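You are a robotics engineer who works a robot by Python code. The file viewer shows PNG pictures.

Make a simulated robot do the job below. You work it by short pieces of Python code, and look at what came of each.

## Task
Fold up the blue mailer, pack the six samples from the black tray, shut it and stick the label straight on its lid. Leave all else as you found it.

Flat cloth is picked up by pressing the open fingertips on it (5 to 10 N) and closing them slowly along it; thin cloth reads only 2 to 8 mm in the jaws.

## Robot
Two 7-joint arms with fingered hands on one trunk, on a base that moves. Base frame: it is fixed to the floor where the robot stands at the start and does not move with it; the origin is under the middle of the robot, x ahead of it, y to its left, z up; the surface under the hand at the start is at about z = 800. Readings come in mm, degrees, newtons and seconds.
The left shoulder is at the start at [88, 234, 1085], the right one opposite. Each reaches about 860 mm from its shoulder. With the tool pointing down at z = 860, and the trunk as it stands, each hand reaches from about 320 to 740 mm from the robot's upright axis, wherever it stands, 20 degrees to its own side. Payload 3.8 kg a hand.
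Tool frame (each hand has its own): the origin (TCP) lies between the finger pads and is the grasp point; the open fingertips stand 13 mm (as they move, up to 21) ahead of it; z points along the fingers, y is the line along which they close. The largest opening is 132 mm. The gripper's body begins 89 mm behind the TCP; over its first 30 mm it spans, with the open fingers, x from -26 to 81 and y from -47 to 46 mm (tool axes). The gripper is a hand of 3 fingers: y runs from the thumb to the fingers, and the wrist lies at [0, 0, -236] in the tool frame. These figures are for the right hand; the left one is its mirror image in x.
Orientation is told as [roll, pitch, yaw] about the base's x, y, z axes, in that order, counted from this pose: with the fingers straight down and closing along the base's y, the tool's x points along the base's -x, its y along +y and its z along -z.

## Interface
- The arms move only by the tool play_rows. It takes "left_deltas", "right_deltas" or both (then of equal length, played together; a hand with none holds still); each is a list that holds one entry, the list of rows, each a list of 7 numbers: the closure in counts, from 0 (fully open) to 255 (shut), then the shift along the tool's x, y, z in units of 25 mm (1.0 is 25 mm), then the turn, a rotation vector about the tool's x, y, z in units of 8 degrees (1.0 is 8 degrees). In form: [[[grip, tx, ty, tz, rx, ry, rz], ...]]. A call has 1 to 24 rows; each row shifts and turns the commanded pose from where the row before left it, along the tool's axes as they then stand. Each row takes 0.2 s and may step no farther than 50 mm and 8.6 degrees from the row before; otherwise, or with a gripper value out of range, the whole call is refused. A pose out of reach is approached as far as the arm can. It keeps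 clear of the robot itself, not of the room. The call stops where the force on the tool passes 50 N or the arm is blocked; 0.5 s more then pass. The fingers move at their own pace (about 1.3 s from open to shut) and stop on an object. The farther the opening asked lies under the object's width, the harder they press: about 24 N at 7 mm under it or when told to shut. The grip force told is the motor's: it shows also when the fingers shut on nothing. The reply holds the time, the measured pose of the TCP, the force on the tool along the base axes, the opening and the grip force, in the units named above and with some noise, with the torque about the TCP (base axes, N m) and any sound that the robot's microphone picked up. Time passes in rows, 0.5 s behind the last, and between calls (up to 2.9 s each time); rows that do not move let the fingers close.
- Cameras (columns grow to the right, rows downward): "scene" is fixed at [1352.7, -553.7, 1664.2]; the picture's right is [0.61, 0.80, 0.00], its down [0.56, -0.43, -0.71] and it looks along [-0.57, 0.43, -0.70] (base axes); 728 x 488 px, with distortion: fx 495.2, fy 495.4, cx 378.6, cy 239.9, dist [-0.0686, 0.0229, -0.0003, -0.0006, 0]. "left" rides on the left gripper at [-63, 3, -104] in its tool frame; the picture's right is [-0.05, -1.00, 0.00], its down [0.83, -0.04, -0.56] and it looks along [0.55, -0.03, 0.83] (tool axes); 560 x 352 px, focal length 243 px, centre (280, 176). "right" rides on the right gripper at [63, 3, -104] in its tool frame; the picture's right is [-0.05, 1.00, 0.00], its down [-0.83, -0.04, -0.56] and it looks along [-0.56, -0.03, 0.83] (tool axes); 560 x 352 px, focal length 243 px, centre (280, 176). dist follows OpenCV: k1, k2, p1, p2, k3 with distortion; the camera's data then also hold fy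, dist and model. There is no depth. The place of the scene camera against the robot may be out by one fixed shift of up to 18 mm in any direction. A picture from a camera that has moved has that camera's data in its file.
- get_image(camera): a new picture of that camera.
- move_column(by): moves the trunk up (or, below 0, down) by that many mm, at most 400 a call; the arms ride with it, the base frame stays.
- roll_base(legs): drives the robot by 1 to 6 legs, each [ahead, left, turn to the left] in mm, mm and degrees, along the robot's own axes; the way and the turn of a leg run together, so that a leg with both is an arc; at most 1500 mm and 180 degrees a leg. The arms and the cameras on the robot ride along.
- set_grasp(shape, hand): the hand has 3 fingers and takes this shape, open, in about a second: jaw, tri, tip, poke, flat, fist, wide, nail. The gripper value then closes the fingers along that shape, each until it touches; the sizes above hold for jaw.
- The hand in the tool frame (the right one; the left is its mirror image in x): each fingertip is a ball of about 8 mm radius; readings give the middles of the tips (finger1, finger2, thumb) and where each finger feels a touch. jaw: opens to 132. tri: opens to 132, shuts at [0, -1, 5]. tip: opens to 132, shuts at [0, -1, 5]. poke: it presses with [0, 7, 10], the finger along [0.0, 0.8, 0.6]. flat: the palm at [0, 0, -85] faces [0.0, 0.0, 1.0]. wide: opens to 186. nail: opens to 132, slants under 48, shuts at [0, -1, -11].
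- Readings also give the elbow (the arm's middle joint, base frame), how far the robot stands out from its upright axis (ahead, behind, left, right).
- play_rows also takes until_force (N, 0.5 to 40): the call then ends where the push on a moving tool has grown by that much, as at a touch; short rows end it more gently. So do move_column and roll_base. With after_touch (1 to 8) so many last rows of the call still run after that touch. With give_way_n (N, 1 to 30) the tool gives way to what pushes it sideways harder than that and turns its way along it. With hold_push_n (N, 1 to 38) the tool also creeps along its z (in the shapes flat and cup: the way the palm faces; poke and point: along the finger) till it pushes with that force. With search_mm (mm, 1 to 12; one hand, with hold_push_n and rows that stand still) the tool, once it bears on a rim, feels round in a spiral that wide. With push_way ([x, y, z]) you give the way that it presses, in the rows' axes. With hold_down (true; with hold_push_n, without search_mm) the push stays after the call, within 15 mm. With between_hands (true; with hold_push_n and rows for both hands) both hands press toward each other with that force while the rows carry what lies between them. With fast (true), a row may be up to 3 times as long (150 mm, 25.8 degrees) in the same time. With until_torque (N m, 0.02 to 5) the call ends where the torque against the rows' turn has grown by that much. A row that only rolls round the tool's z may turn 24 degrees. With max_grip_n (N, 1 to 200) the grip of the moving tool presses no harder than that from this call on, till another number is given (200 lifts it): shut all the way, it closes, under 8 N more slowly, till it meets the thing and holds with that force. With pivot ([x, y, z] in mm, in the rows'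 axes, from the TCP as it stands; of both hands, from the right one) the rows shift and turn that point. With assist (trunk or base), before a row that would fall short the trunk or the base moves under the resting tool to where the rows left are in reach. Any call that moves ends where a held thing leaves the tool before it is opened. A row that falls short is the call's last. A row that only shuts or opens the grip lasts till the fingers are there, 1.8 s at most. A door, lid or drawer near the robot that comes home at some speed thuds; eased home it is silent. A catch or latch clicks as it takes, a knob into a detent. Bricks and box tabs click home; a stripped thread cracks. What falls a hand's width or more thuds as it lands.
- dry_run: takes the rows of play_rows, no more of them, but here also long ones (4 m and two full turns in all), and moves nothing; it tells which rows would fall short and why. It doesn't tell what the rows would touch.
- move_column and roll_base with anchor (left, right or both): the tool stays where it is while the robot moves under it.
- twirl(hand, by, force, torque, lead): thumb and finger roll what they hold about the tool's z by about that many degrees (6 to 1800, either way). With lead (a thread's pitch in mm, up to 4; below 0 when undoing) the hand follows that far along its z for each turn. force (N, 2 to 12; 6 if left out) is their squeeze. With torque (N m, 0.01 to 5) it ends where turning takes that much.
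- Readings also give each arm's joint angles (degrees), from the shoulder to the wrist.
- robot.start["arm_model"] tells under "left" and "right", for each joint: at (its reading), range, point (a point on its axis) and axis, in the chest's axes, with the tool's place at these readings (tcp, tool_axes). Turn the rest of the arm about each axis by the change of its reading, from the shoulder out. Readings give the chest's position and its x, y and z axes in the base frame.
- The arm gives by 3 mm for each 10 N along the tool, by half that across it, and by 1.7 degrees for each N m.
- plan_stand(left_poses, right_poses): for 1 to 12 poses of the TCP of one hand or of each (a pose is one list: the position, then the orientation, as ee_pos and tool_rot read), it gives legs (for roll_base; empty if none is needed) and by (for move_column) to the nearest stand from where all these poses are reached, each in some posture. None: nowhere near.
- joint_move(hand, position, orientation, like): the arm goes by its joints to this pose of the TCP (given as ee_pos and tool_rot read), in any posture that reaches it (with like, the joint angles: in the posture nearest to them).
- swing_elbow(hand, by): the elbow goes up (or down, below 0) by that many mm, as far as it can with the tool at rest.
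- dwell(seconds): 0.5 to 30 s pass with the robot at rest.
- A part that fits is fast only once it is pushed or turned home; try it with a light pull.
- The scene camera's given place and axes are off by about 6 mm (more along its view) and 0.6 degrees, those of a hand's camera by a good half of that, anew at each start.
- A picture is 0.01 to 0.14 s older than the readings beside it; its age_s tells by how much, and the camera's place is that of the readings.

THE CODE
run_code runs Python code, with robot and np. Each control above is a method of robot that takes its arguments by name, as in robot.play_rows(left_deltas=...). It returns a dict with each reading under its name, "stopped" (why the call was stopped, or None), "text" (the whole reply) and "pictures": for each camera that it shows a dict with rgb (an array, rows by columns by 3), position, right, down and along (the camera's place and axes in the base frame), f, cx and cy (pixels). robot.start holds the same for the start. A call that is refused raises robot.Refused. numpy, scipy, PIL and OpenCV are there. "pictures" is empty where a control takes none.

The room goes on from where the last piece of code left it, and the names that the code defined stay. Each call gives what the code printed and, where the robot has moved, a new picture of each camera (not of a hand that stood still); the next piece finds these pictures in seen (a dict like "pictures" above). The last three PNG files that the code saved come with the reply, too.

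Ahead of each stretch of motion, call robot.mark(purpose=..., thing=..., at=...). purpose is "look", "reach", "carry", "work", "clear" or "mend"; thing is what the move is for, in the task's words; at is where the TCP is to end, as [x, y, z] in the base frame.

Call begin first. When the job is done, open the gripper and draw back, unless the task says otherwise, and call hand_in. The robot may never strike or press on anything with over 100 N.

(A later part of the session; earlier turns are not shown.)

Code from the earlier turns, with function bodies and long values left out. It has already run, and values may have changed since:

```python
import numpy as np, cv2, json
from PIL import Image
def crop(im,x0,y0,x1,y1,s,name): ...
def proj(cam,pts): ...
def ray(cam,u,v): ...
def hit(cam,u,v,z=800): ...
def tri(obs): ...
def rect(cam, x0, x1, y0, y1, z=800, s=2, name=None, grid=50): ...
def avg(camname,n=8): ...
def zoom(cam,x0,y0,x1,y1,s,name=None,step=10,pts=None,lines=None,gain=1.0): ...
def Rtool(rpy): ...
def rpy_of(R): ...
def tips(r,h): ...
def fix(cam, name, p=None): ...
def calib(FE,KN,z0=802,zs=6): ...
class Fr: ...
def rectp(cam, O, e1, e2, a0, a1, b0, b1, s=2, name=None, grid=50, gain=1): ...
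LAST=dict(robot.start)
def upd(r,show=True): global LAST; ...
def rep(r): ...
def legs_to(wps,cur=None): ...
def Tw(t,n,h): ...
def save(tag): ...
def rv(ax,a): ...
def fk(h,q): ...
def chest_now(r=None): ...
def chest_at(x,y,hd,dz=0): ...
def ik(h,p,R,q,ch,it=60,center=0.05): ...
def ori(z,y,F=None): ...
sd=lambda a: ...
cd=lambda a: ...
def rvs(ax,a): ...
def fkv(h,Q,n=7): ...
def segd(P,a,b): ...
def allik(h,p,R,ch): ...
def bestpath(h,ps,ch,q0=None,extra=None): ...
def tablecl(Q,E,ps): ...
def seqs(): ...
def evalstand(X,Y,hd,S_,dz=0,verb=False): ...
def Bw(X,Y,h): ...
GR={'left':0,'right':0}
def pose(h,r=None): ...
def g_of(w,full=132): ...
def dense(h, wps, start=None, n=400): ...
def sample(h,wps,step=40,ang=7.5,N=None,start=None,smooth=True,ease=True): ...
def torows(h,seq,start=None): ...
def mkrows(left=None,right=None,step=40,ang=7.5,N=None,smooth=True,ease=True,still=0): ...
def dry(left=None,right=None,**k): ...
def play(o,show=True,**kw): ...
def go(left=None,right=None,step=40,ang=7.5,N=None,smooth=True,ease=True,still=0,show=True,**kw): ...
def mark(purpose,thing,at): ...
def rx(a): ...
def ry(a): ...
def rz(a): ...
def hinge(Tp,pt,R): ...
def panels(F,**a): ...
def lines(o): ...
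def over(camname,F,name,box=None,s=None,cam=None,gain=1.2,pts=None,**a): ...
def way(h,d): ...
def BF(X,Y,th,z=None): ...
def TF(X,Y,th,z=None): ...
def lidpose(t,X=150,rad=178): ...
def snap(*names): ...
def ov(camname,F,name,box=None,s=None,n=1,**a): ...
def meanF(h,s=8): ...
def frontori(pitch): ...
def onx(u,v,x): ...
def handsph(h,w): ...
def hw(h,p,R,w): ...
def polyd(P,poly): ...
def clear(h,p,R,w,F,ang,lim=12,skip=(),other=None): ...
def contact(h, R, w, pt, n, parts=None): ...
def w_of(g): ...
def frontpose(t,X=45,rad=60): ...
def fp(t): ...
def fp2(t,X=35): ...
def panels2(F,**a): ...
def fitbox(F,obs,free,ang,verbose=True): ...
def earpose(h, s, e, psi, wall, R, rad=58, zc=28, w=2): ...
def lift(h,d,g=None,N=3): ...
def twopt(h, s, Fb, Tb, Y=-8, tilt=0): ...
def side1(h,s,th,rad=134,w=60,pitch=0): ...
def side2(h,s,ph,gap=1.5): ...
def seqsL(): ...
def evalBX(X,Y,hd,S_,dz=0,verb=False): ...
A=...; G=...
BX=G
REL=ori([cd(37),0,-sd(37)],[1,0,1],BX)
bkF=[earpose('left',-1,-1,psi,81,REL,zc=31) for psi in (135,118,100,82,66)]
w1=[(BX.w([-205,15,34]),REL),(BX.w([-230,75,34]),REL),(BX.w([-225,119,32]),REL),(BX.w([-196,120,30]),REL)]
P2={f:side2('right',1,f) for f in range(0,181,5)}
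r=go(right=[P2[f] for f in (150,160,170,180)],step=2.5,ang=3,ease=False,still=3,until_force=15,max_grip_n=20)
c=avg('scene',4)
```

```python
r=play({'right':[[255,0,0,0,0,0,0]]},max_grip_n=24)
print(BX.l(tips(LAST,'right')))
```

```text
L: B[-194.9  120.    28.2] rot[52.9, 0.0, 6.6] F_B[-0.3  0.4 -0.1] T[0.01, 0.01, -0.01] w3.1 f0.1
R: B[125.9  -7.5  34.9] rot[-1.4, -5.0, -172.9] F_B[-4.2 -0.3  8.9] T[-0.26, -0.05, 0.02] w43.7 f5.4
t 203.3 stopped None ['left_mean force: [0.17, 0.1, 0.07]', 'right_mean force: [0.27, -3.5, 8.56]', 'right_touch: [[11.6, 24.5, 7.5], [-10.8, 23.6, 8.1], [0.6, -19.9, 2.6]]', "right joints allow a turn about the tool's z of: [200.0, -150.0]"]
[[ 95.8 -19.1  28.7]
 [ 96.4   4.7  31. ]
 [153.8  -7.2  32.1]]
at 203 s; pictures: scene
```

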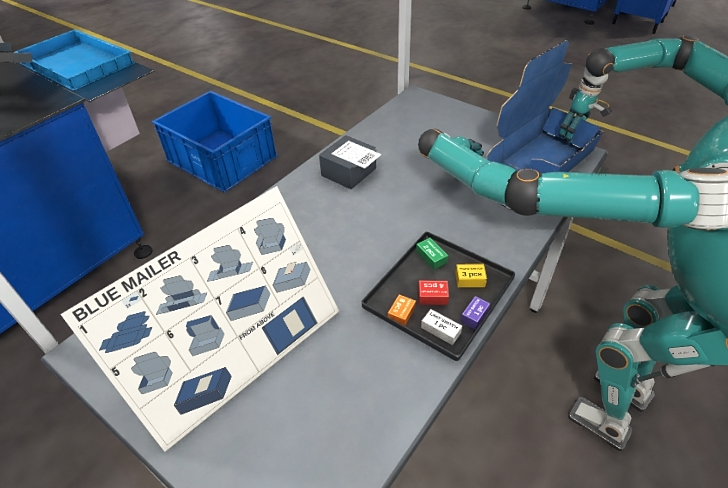

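```python
p,R,g=twopt('right',1,(95.5,35),(156,49),Y=-7.5,tilt=5);print(BX.l(p),w_of(g))
GR['right']=g_of(48)
pm,Rm=pose('right')
r=go(right=[(p+BX.v([-1.5,0,3]),R,g_of(48))],N=4,ease=False,still=1)
print(BX.l(tips(LAST,'right')))
r=play({'right':[[255,0,0,0,0,0,0]]},max_grip_n=24)
print(BX.l(tips(LAST,'right')))
```

```text
[124.7  -7.9  46.5] 45.4987117418711
L: B[-194.7  120.4   28. ] rot[52.9, -0.1, 6.7] F_B[-0.5 -0.6  0.4] T[0.01, 0.01, -0.01] w3.1 f0.0
R: B[123.8 -12.4  46. ] rot[-13.1, -5.0, -172.4] F_B[-1.6  0.9  0. ] T[-0.06, -0.02, -0.06] w49.0 f0.0
t 205.3 stopped None ['right_touch: [[11.6, 27.7, 9.0], [-7.6, 29.8, 11.2], [-1.0, -23.2, 1.1]]', "right joints allow a turn about the tool's z of: [190.0, -150.0]"]
[[ 92.6 -23.7  33.7]
 [ 92.9   0.1  34.3]
 [153.9 -13.   49.5]]
L: B[-196.2  120.4   29.5] rot[53.0, -0.2, 6.6] F_B[-0.5  0.6 -0.9] T[0.0, -0.01, 0.02] w3.1 f0.1
R: B[123.8 -12.4  46.3] rot[-12.7, -4.9, -172.4] F_B[1.2 0.9 0.9] T[-0.38, -0.06, -0.03] w33.9 f24.3
t 206.2 stopped None ['left_mean force: [-0.09, 0.06, 0.01]', 'right_mean force: [-0.01, 0.35, 0.49]', 'right_touch: [[16.1, 22.0, 11.4], [-5.8, 21.6, 12.5], [0.6, -15.9, 1.2]]', "right joints allow a turn about the tool's z of: [190.0, -150.0]"]
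[[102.  -24.   35.9]
 [101.3   0.3  38.2]
 [145.4 -12.7  48.2]]
at 206 s; pictures: scene, right
```

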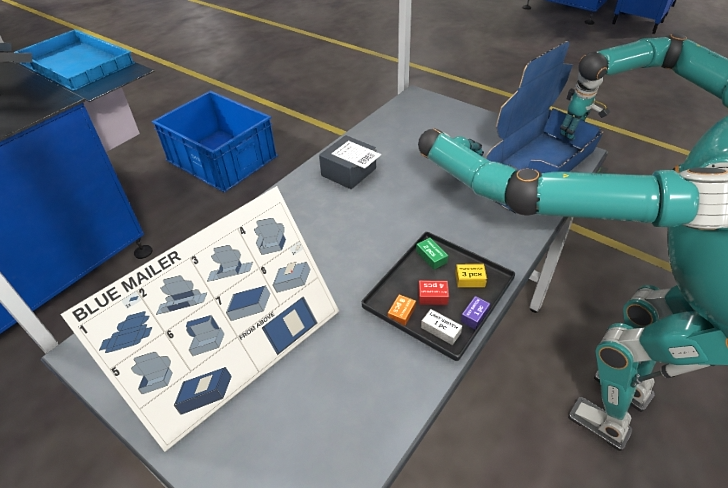

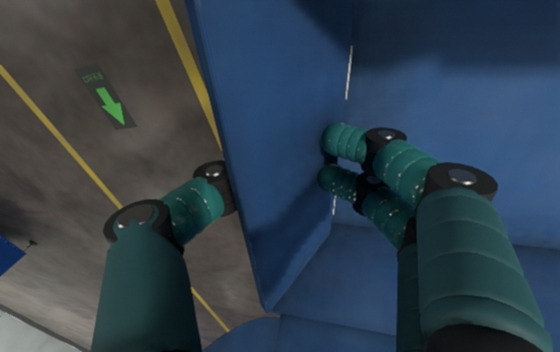

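```python
print(LAST['right_fingertips'])
c=fix(avg('scene',8),'scene');cl=fix(avg('left',2),'left');cr=fix(avg('right',2),'right')
zoom(c,480,30,630,180,9,'a.png',gain=2)
zoom(cl,0,0,560,352,2.5,'b.png',gain=1.6)
zoom(cr,0,0,560,352,2.5,'c.png',gain=1.6);
```

```text
[[12.1, 23.5, 4.3], [-12.3, 23.8, 4.0], [0.4, -21.5, 2.9]]
at 206 s; pictures: a.png, b.png, c.png
```

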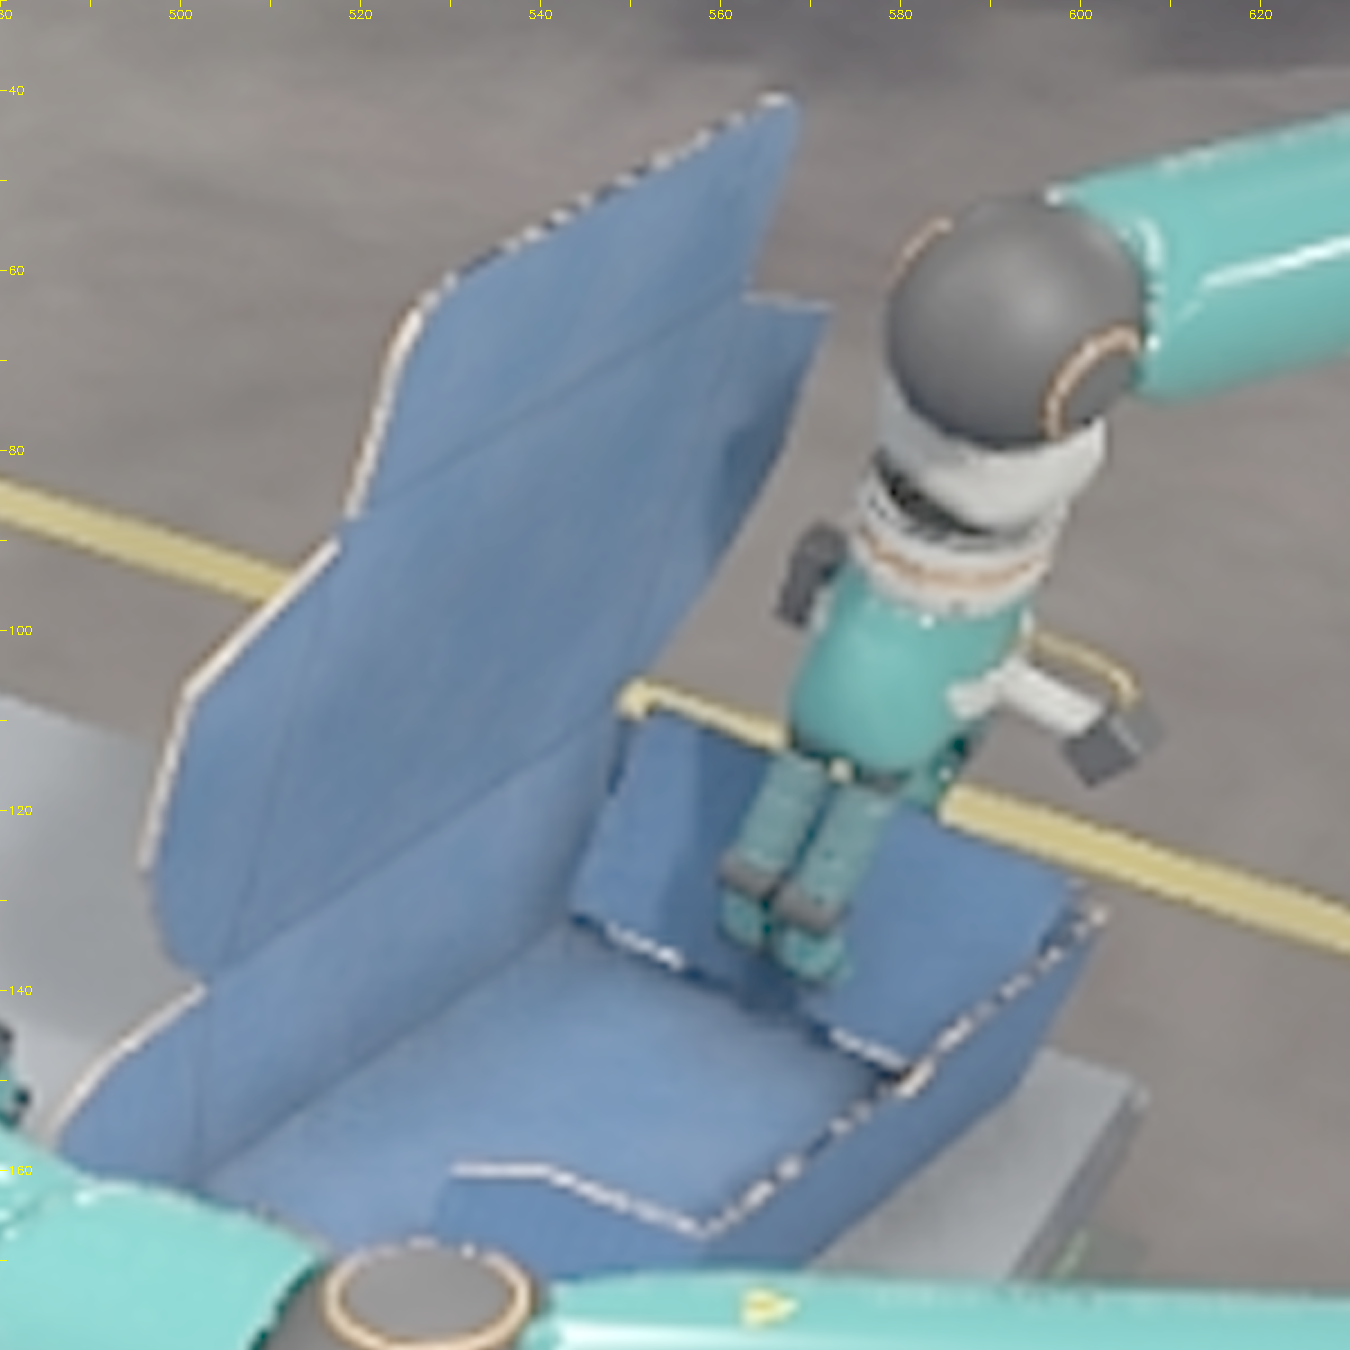

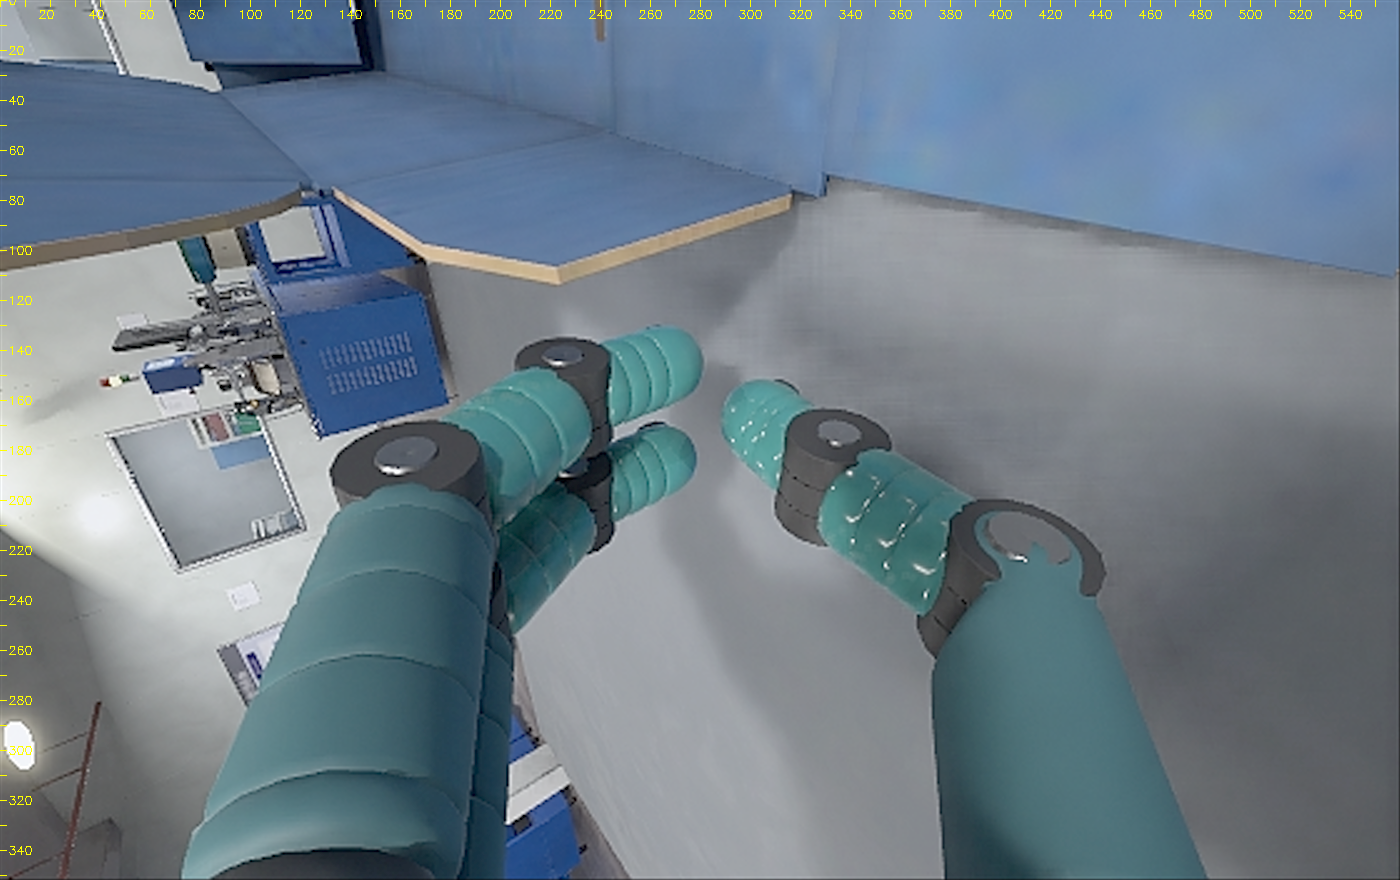

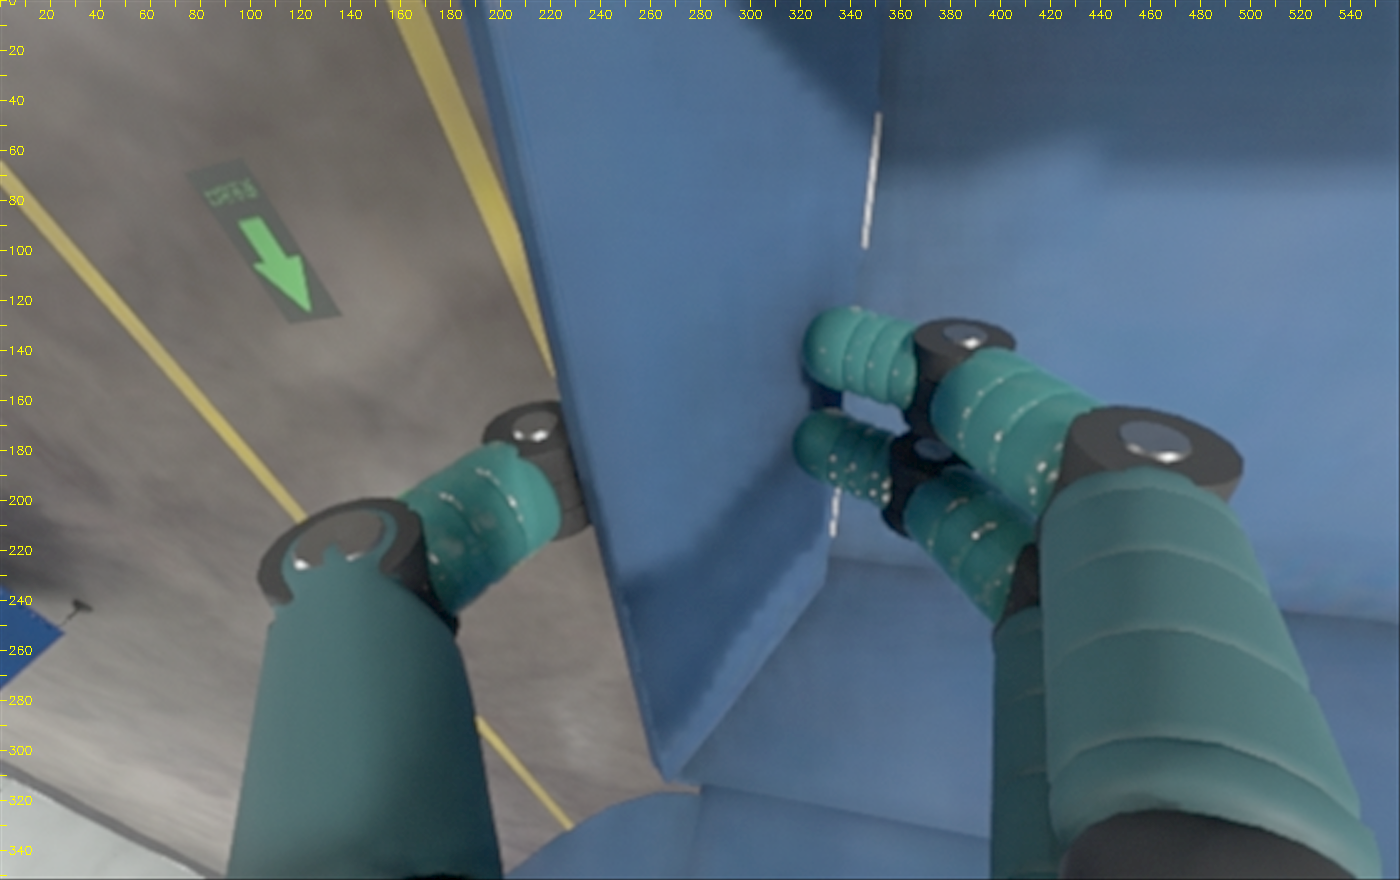

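```python
G,A=fitbox(BX,[(c,'dustL',4,500.9,107.4),(c,'dustR',4,572.6,63.9),(c,'lid',0,505,138.3),(c,'base',3,502.2,160.9),(c,'front',2,602.2,131.7),(c,'front',1,558.6,166.7),(c,'base',1,592.4,151.7),(c,'inR',2,543.4,131.1),(c,'inR',1,581.3,148.3),(c,'efL',2,530,160),
(cl,'ebL',1,316,80),(cl,'ebL',2,224,109),(cl,'outL',2,329,78),(cl,'base',3,244,53),(cl,'inR',2,143,25),(cl,'lid',3,89,36),(cl,'lid',0,122,73),(cr,'inR',2,330,233),(cr,'lid',3,280,314),(cr,'outR',2,265,311)],['X','Y','th','front','back','lid','inR','outR','efL'],dict(A,inR=150,efL=85))
over('scene',G,'a.png',(480,30,630,180),9,cam=c,gain=1.8,**A)
over('right',G,'b.png',cam=cr,**A)
print(G.l(tips(LAST,'right')))
```

```text
{'X': 12.0, 'Y': -1.1, 'th': -0.2, 'front': 80.2, 'back': 83.4, 'lid': 12.6, 'inR': 151.0, 'outR': 89.1, 'efL': 69.8} res [ 0.8 -1.3  0.2 -1.  -0.9 -2.2 -2.6  0.6  1.4 -1.4  0.8 -1.1  0.6 -3.  -2.1 -0.8  5.8  3.1 -0.5 -0.2  2.4 -0.5 -0.8 -0.4  0.5 -0.   2.7  1.1  4.8  0.4 -0.9
 -0.1  1.   0.3  1.3 -0.6  0.2 -0.3 -2.3 -3.9]
[[ 90.  -22.6  35.9]
 [ 89.3   1.7  38.2]
 [133.4 -11.2  48.2]]
at 206 s; pictures: a.png, b.png
```

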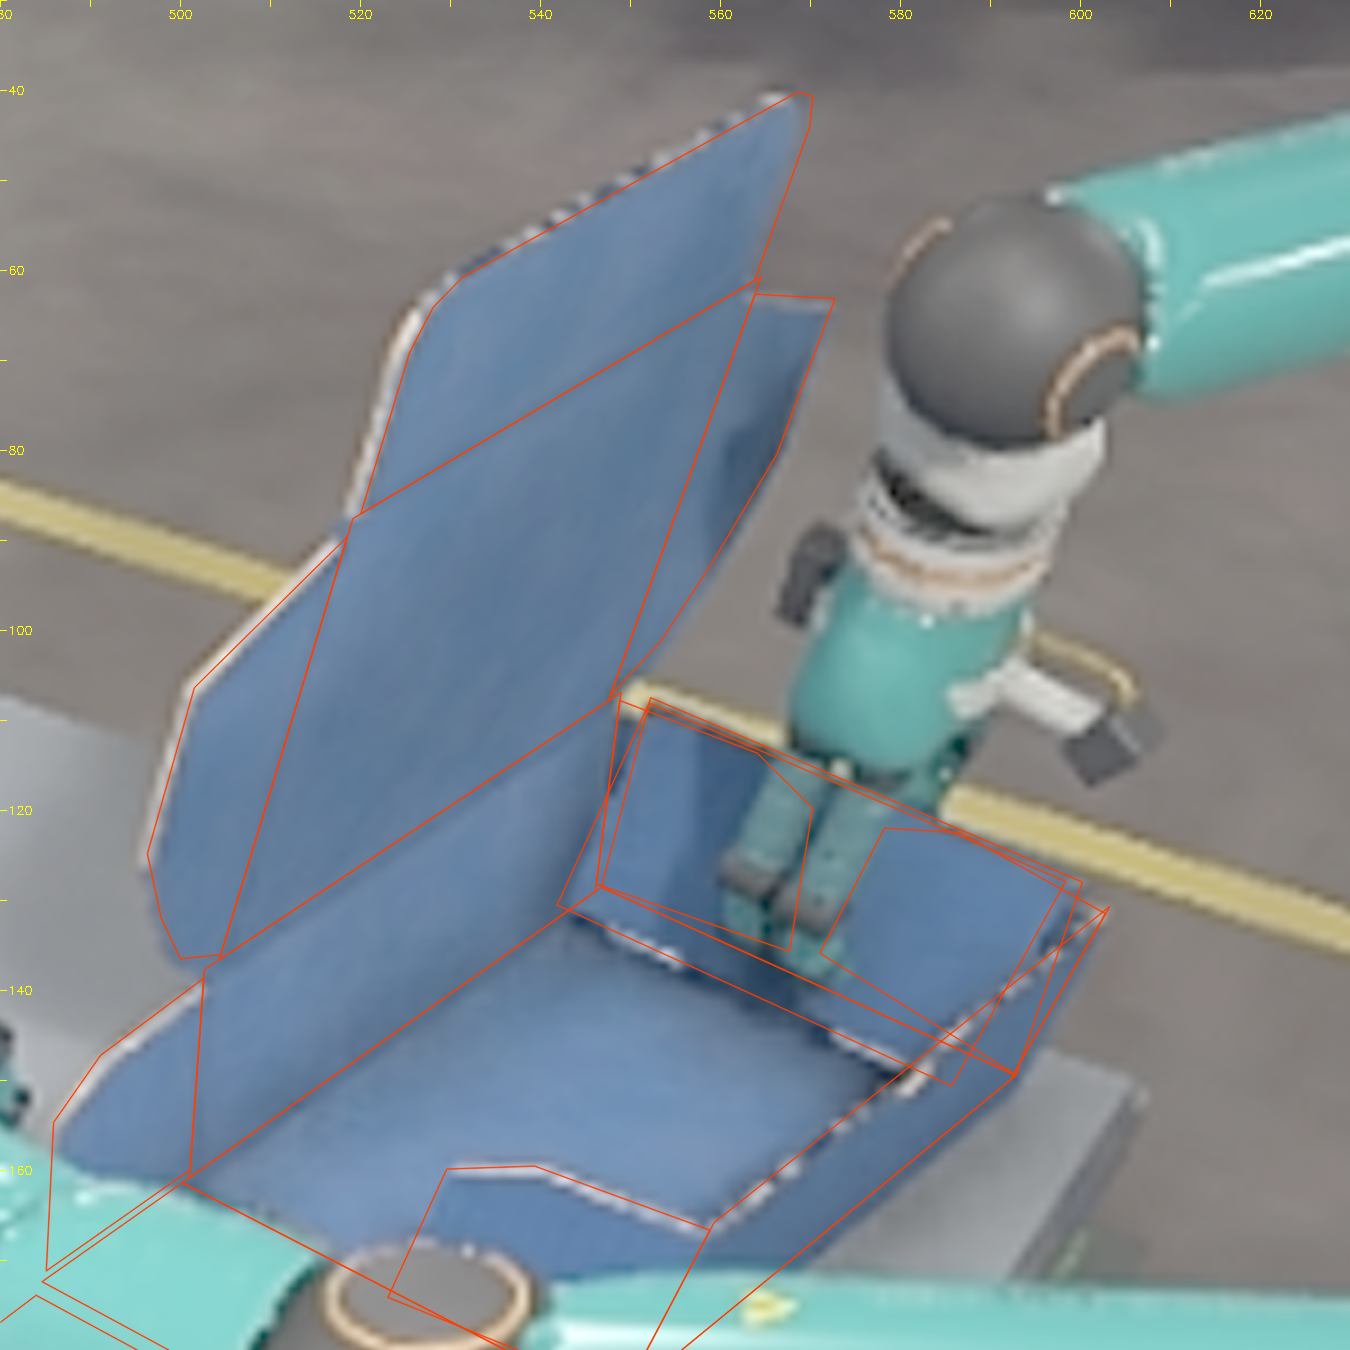

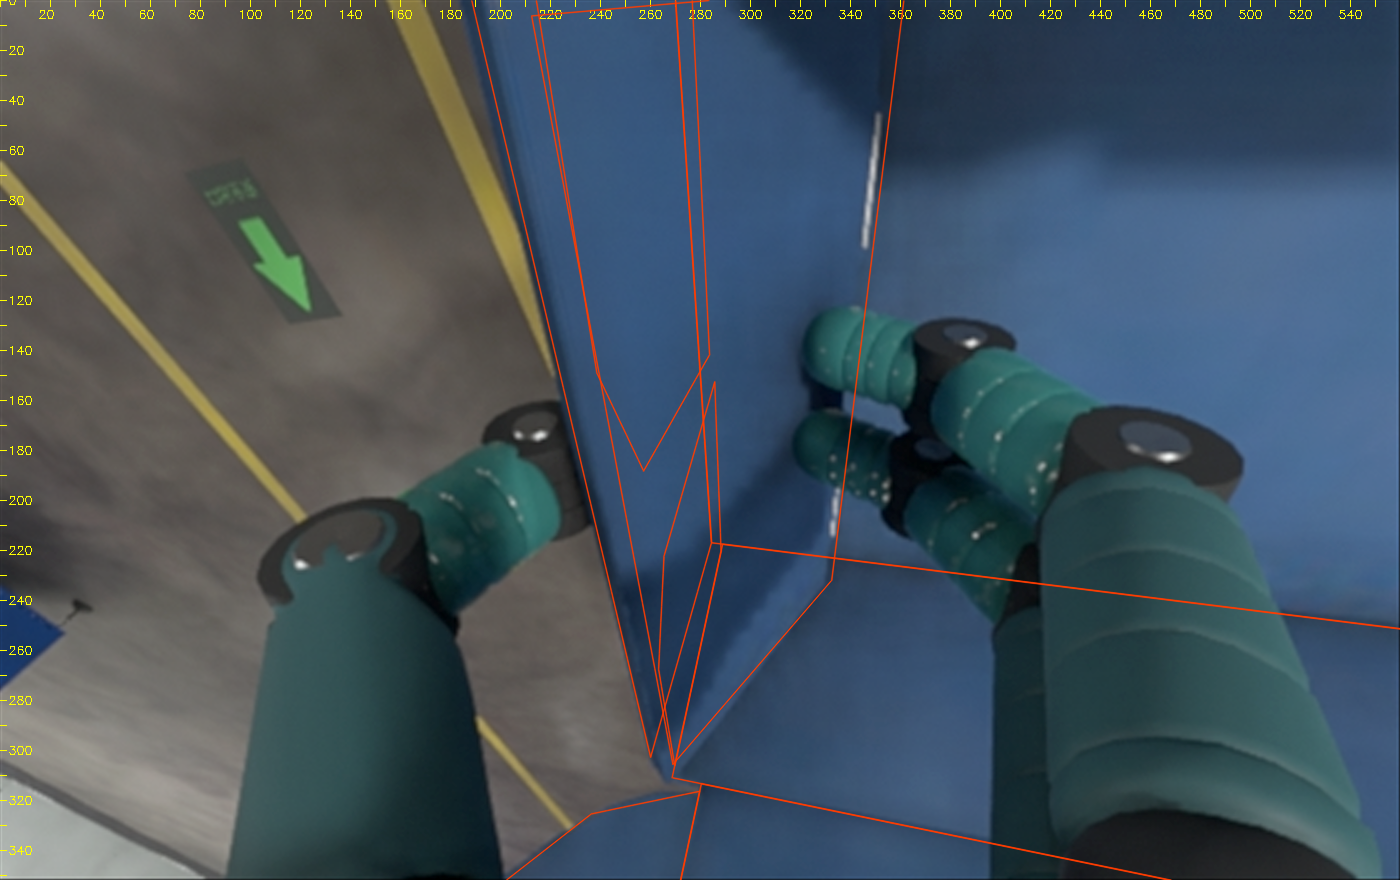

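```python
BX=G;B=BX
import inspect
print(A)
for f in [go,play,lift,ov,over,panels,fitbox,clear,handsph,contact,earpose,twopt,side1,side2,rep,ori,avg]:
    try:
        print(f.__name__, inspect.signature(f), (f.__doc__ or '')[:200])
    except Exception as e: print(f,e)
sc=avg('scene',3); cl=avg('left',3); cr=avg('right',3)
print(type(sc), sc.keys() if hasattr(sc,'keys') else '')
from PIL import Image
Image.fromarray(np.clip(sc['rgb'],0,255).astype(np.uint8)).resize((1456,976),Image.LANCZOS).save('sc.png')
Image.fromarray(np.clip(cl['rgb'],0,255).astype(np.uint8)).resize((1120,704),Image.LANCZOS).save('cl.png')
Image.fromarray(np.clip(cr['rgb'],0,255).astype(np.uint8)).resize((1120,704),Image.LANCZOS).save('cr.png')
print(pose('left'),pose('right'))
```

```text
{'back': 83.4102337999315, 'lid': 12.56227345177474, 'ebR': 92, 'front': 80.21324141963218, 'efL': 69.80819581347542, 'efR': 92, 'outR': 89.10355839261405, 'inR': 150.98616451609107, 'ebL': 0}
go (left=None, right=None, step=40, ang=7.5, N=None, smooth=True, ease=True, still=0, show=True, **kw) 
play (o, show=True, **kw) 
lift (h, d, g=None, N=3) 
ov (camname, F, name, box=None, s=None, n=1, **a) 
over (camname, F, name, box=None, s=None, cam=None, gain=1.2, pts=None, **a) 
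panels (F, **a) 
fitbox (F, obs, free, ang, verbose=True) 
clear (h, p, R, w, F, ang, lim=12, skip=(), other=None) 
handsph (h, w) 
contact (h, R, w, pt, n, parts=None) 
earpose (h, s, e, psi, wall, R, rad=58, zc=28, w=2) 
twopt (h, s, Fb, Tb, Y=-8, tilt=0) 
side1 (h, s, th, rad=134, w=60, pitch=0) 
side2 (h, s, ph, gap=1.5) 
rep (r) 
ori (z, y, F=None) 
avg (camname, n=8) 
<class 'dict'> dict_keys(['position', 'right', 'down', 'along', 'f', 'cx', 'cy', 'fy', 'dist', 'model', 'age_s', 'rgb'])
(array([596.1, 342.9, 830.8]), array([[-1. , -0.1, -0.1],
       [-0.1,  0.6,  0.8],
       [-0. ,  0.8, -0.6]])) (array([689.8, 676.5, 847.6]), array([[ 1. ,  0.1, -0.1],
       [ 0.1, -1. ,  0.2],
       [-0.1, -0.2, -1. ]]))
at 206 s; pictures: sc.png, cl.png, cr.png
```

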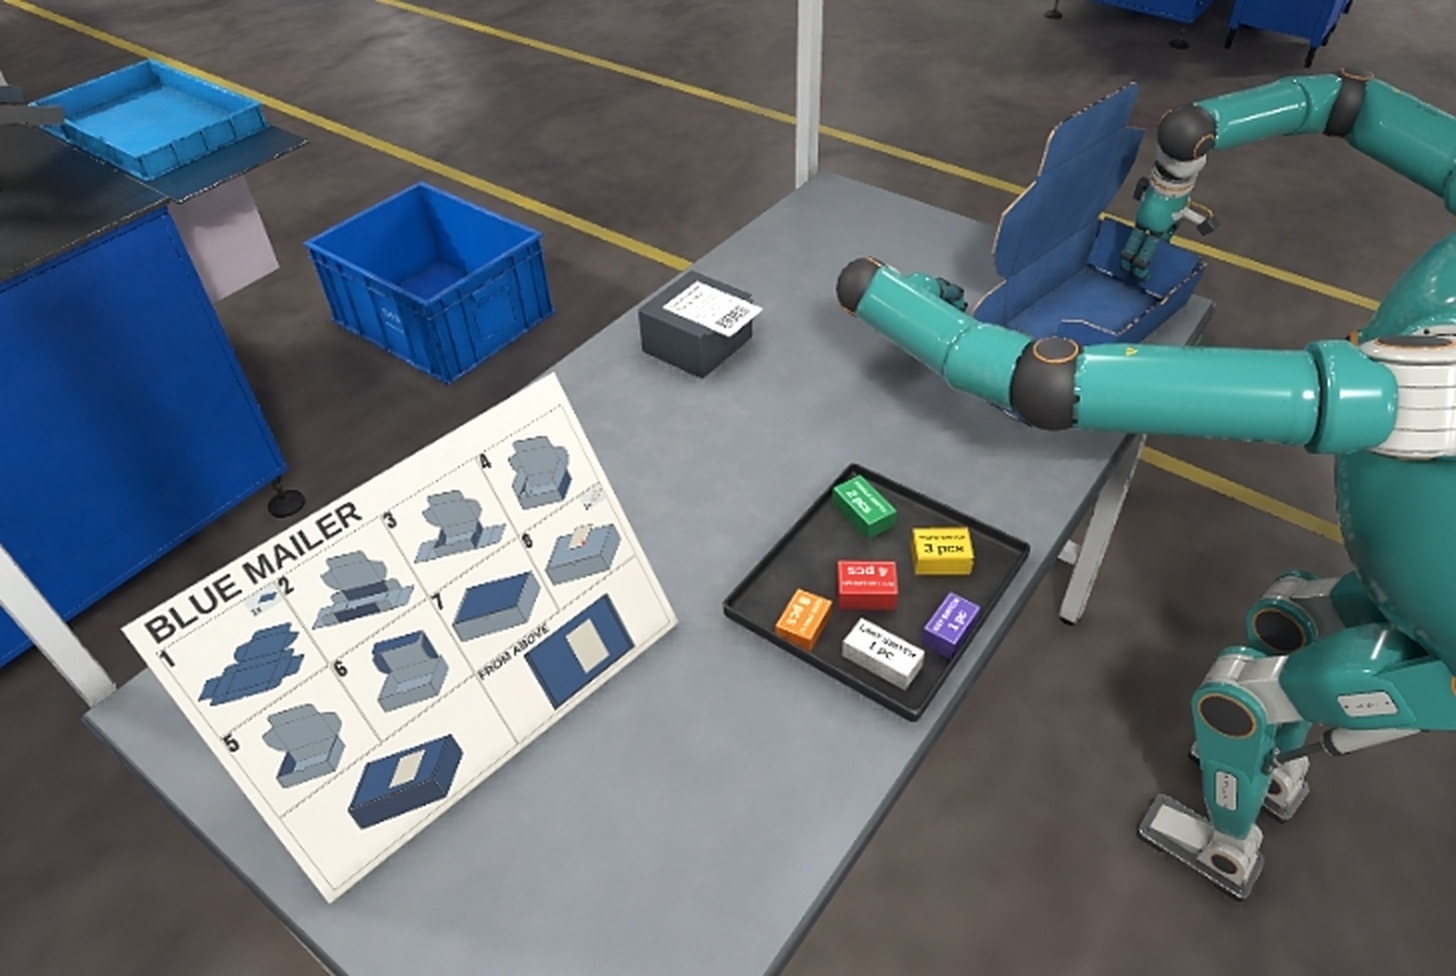

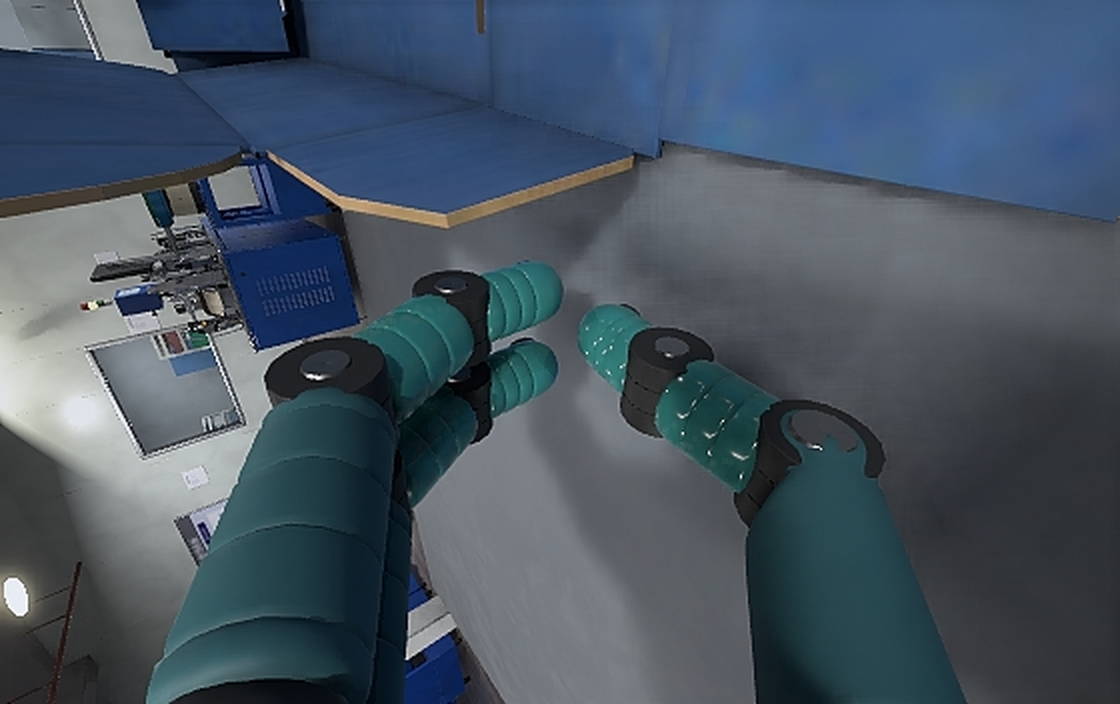

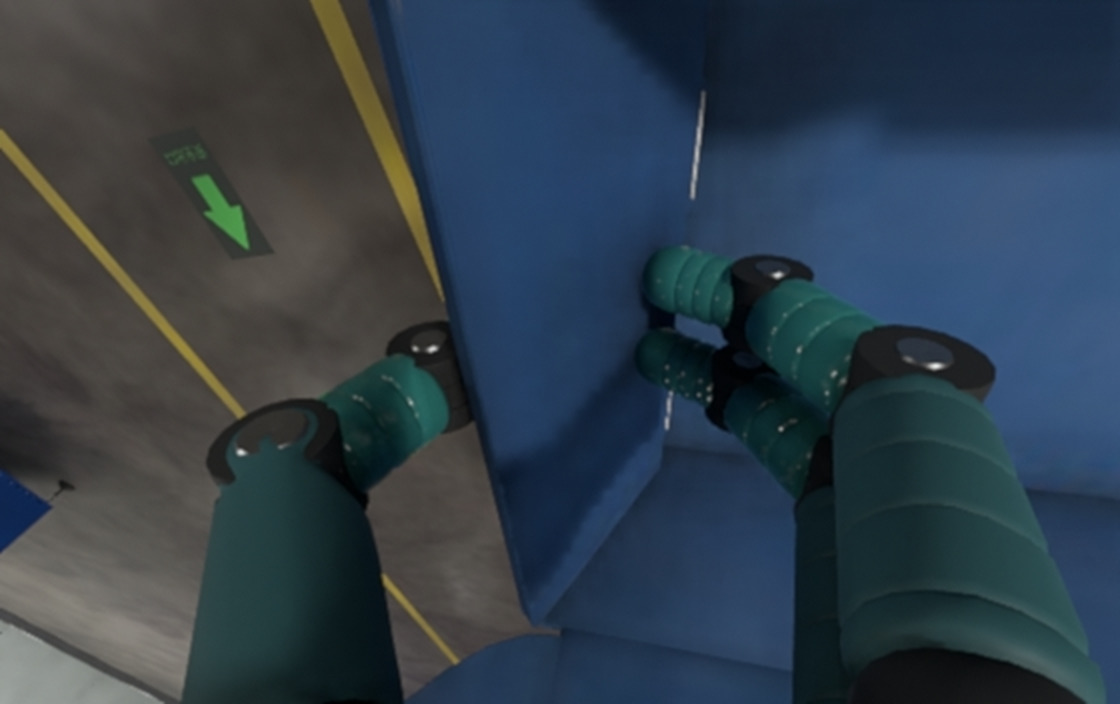

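```python
P=panels(BX,**A)
for k,v in P.items():
    print(k, np.round(np.array([BX.l(q) for q in v]),0).tolist())
ov('right',BX,'o1.png',None,2,**A)
ov('scene',BX,'o2.png',(470,20,630,200),6,**A)
print(LAST['text'])
```

```text
base [[-126.0, -81.0, 0.0], [126.0, -81.0, 0.0], [126.0, 81.0, 0.0], [-126.0, 81.0, 0.0]]
front [[-122.0, -81.0, 0.0], [-122.0, -94.0, 74.0], [122.0, -94.0, 74.0], [122.0, -81.0, 0.0]]
back [[-122.0, 81.0, 0.0], [-122.0, 90.0, 75.0], [122.0, 90.0, 75.0], [122.0, 81.0, 0.0]]
lid [[-114.0, 90.0, 75.0], [-114.0, 73.0, 234.0], [114.0, 73.0, 234.0], [114.0, 90.0, 75.0]]
tuck [[-110.0, 73.0, 234.0], [-110.0, 68.0, 285.0], [-104.0, 67.0, 297.0], [-92.0, 66.0, 302.0], [92.0, 66.0, 302.0], [104.0, 67.0, 297.0], [110.0, 68.0, 285.0], [110.0, 73.0, 234.0]]
efR [[122.0, -82.0, 3.0], [119.0, -6.0, 16.0], [119.0, -15.0, 69.0], [120.0, -40.0, 78.0], [122.0, -93.0, 71.0]]
ebR [[122.0, 81.0, 3.0], [119.0, 5.0, 12.0], [119.0, 11.0, 65.0], [120.0, 35.0, 76.0], [122.0, 89.0, 73.0]]
dustR [[114.0, 90.0, 77.0], [140.0, 88.0, 88.0], [160.0, 86.0, 113.0], [180.0, 82.0, 146.0], [180.0, 76.0, 204.0], [114.0, 74.0, 228.0]]
outR [[126.0, -81.0, 0.0], [127.0, -81.0, 75.0], [127.0, 81.0, 75.0], [126.0, 81.0, 0.0]]
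inR [[120.0, -78.0, 77.0], [84.0, -76.0, 14.0], [84.0, 76.0, 14.0], [120.0, 78.0, 77.0]]
efL [[-122.0, -82.0, 3.0], [-149.0, -10.0, 15.0], [-149.0, -19.0, 68.0], [-141.0, -43.0, 78.0], [-122.0, -93.0, 71.0]]
ebL [[-122.0, 81.0, 3.0], [-199.0, 81.0, 3.0], [-199.0, 88.0, 57.0], [-176.0, 89.0, 70.0], [-122.0, 89.0, 73.0]]
dustL [[-114.0, 90.0, 77.0], [-140.0, 88.0, 88.0], [-160.0, 86.0, 113.0], [-180.0, 82.0, 146.0], [-180.0, 76.0, 204.0], [-114.0, 74.0, 228.0]]
outL [[-126.0, -81.0, 0.0], [-201.0, -81.0, 0.0], [-201.0, 81.0, 0.0], [-126.0, 81.0, 0.0]]
inL [[-208.0, -78.0, 0.0], [-281.0, -76.0, 0.0], [-281.0, 76.0, 0.0], [-208.0, 78.0, 0.0]]
clock: 206.2
left_ee_pos: [596.1, 342.9, 830.8]
left_tool_rot: [53.0, -0.2, 6.6]
left_contact_force: [-0.5, -0.6, -0.9]
left_mean force: [-0.09, 0.06, 0.01]
left_torque: [0.0, -0.01, 0.02]
left_gripper_width: 3.1
left_finger_force: 0.1
left_shape: jaw
left_fingertips: [[-12.3, 9.7, 4.2], [11.4, 9.5, 4.5], [-0.1, -10.7, 4.0]]
left_joint angles: [93.9, 52.8, -65.9, 49.6, 138.0, -73.7, -87.8]
left_elbow: [910.4, 147.8, 1018.8]
right_ee_pos: [689.8, 676.5, 847.6]
right_tool_rot: [-12.7, -4.9, -172.4]
right_contact_force: [-1.0, 1.1, 0.9]
right_mean force: [-0.01, 0.35, 0.49]
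right_torque: [-0.38, -0.06, -0.03]
right_gripper_width: 33.9
right_finger_force: 24.3
right_shape: jaw
right_fingertips: [[12.1, 23.5, 4.3], [-12.3, 23.8, 4.0], [0.4, -21.5, 2.9]]
right_touch: [[16.1, 22.0, 11.4], [-5.8, 21.6, 12.5], [0.6, -15.9, 1.2]]
right_joint angles: [102.0, 57.7, -66.7, 107.7, 80.6, -102.8, -16.0]
right_elbow: [782.5, 917.3, 1069.3]
right joints allow a turn about the tool's z of: [190.0, -150.0]
trunk travel left (down, up): [-373.0, 108.0]
robot x, y, heading: [1215.2, 590.6, -170.4]
stands out: [699.0, 280.0, 447.0, 458.0]
chest position: [1173.5, 579.5, 1072.8]
chest axes: [[-0.8799, -0.1458, -0.4522], [0.1635, -0.9865, 0.0001], [-0.4461, -0.0739, 0.8919]]
at 206 s; pictures: o1.png, o2.png
```

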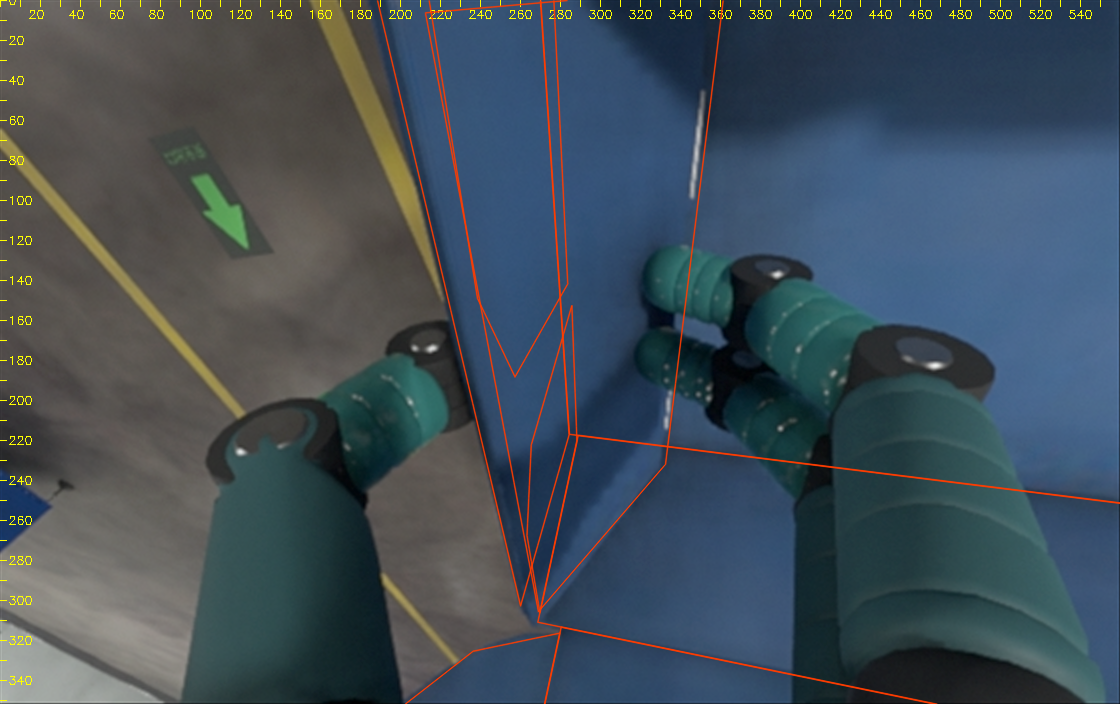

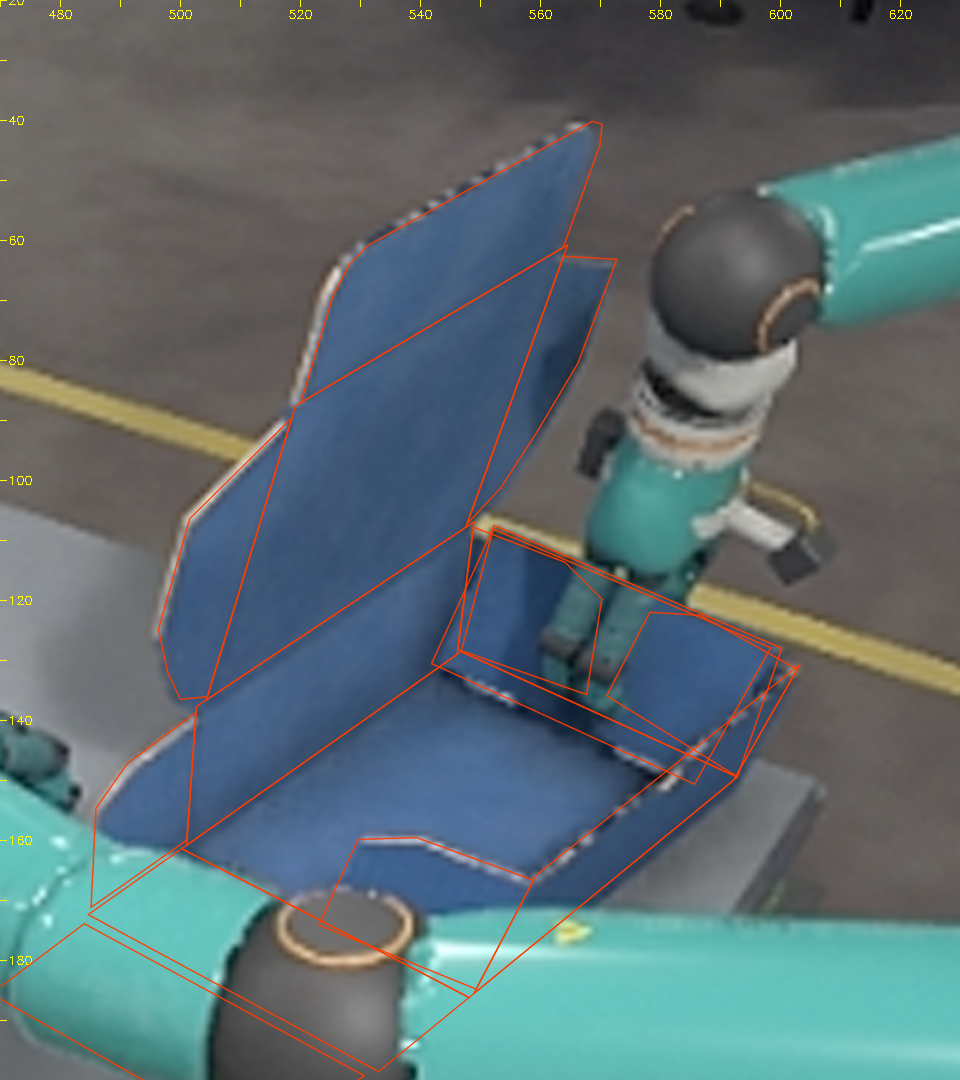

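```python
def RW(p,yaw=0): return ori([cd(p)*cd(yaw),cd(p)*sd(yaw),-sd(p)],[-sd(yaw),cd(yaw),0],BX)
def forced(h,p,R,w,key,lo=40,hi=178,A_=None):
    A_=dict(A_ or A);C,r_,N=hw(h,p,R,w);Fm=Fr(BX.o[0],BX.o[1],BX.th,BX.o[2]-1.5);best=None
    for a in np.arange(hi,lo,-1.):
        A_[key]=a;d=polyd(C,panels(Fm,**A_)[key])-r_-1.5
        if d.min()<0: return a+1,N[d.argmin()]
    return None
for X,w in[(-135,3),(-120,10),(-105,35),(-90,65),(-78,90),(-72,100),(-70,110),(-70,118)]:
    p=BX.w([X,-1,32]);R=RW(25)
    print(X,w,forced('left',p,R,w,'efL'),forced('left',p,R,w,'ebL'),clear('left',p,R,w,BX,A,8,skip=('efL','ebL'),other=('right',)+pose('right')+(34,)))
p0,R0=pose('left')
from scipy.spatial.transform import Rotation as Rot, Slerp
sl=Slerp([0,1],Rot.from_matrix([R0,RW(25)]))
sw=[]
for psi,u in[(0,0.1),(20,0.3),(45,0.55),(70,0.8),(90,1)]:
    R=sl(u).as_matrix();p,_=earpose('left',-1,1,psi,83.4,R,rad=58 if psi<60 else 62,zc=30)
    A_=dict(A);A_['ebL']=psi
    print(psi,BX.l(p),forced('left',p,R,3,'ebL',-20,130),clear('left',p,R,3,BX,A_,8));sw.append((p,R))
wd=[(BX.w([X,Y,32]),RW(25),g_of(w)) for X,Y,w in[(-118,6,10),(-103,0,38),(-88,-1,70),(-72,-1,110)]]
dry(left=sw+wd)
for pit in(15,20,25):
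  for w in(186,166):
    p=BX.w([-97,-1,40]);A_=dict(A);A_.update(efL=90,ebL=90)
    if w<170:A_.update(front=90,back=90)
    print(pit,w,clear('left',p,RW(pit),w,BX,A_,10))
  dry(left=[(BX.w([-97,-1,40]),RW(pit)),(BX.w([-160,-1,55]),RW(pit))])
```

```text
-135 3 (np.float64(93.0), 'thnail') (np.float64(97.0), 'f1nail') []
-120 10 (np.float64(105.0), 'thnail') (np.float64(108.0), 'f1nail') []
-105 35 (np.float64(120.0), 'thnail') (np.float64(123.0), 'f1nail') []
-90 65 (np.float64(140.0), 'th0') (np.float64(141.0), 'f10') []
-78 90 (np.float64(157.0), 'th0') (np.float64(157.0), 'f10') []
-72 100 (np.float64(163.0), 'th0') (np.float64(163.0), 'f10') []
-70 110 (np.float64(168.0), 'th0') (np.float64(168.0), 'f20') []
-70 118 (np.float64(172.0), 'th0') (np.float64(172.0), 'f20') ['front:th2:7', 'back:f22:6']
0 [-190.7  104.6   23.4] (np.float64(2.0), 'f12') ['ebL:f12:-1', 'table:th2:5']
20 [-193.4   79.6   22.7] (np.float64(20.0), 'f10') ['ebL:f10:0', 'outL:th0:5', 'inL:th2:3', 'table:th2:6']
45 [-184.7   51.1   22.1] (np.float64(45.0), 'f1nail') ['ebL:f1nail:0', 'outL:th2:6', 'inL:th2:7']
70 [-165.9   25.9   21.9] (np.float64(70.0), 'f1nail') ['ebL:f1nail:0', 'outL:f2nail:3', 'table:f2nail:6']
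90 [-144.    15.2   22.4] (np.float64(91.0), 'f1nail') ['efL:th2:-3', 'ebL:f1nail:-0', 'outL:f2nail:1', 'table:f2nail:4']
16 rows: every row is in reach
left fingertips at the last pose, as now bent (base frame): [[691.0, 502.0, 842.0], [692.0, 492.0, 820.0], [712.0, 499.0, 831.0]]
15 186 ['front:th2:-7', 'back:f12:-9', 'lid:f12:7', 'efL:th2:-7', 'ebL:f12:-10', 'dustL:f12:8']
15 166 ['front:th2:-8', 'back:f12:-10', 'lid:f12:6', 'efL:th2:-8', 'ebL:f22:-8', 'dustL:f12:8']
16 rows: every row is in reach
left fingertips at the last pose, as now bent (base frame): [[701.0, 413.0, 866.0], [702.0, 407.0, 843.0], [723.0, 412.0, 855.0]]
20 186 ['front:th2:-7', 'back:f12:-10', 'lid:f12:4', 'efL:th2:-8', 'ebL:f12:-10', 'dustL:f12:5']
20 166 ['front:th2:-8', 'back:f12:-10', 'lid:f12:4', 'efL:th2:-8', 'ebL:f22:-8', 'dustL:f12:6']
16 rows: every row is in reach
left fingertips at the last pose, as now bent (base frame): [[701.0, 414.0, 866.0], [702.0, 406.0, 843.0], [723.0, 411.0, 855.0]]
25 186 ['front:th2:-8', 'back:f12:-9', 'lid:f12:1', 'efL:th2:-9', 'ebL:f12:-8', 'dustL:f12:3']
25 166 ['front:th2:-8', 'back:f12:-10', 'lid:f12:2', 'efL:th2:-8', 'ebL:f22:-8', 'dustL:f12:4']
16 rows: every row is in reach
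left fingertips at the last pose, as now bent (base frame): [[701.0, 415.0, 865.0], [702.0, 405.0, 843.0], [723.0, 411.0, 855.0]]
at 206 s; pictures: scene
```

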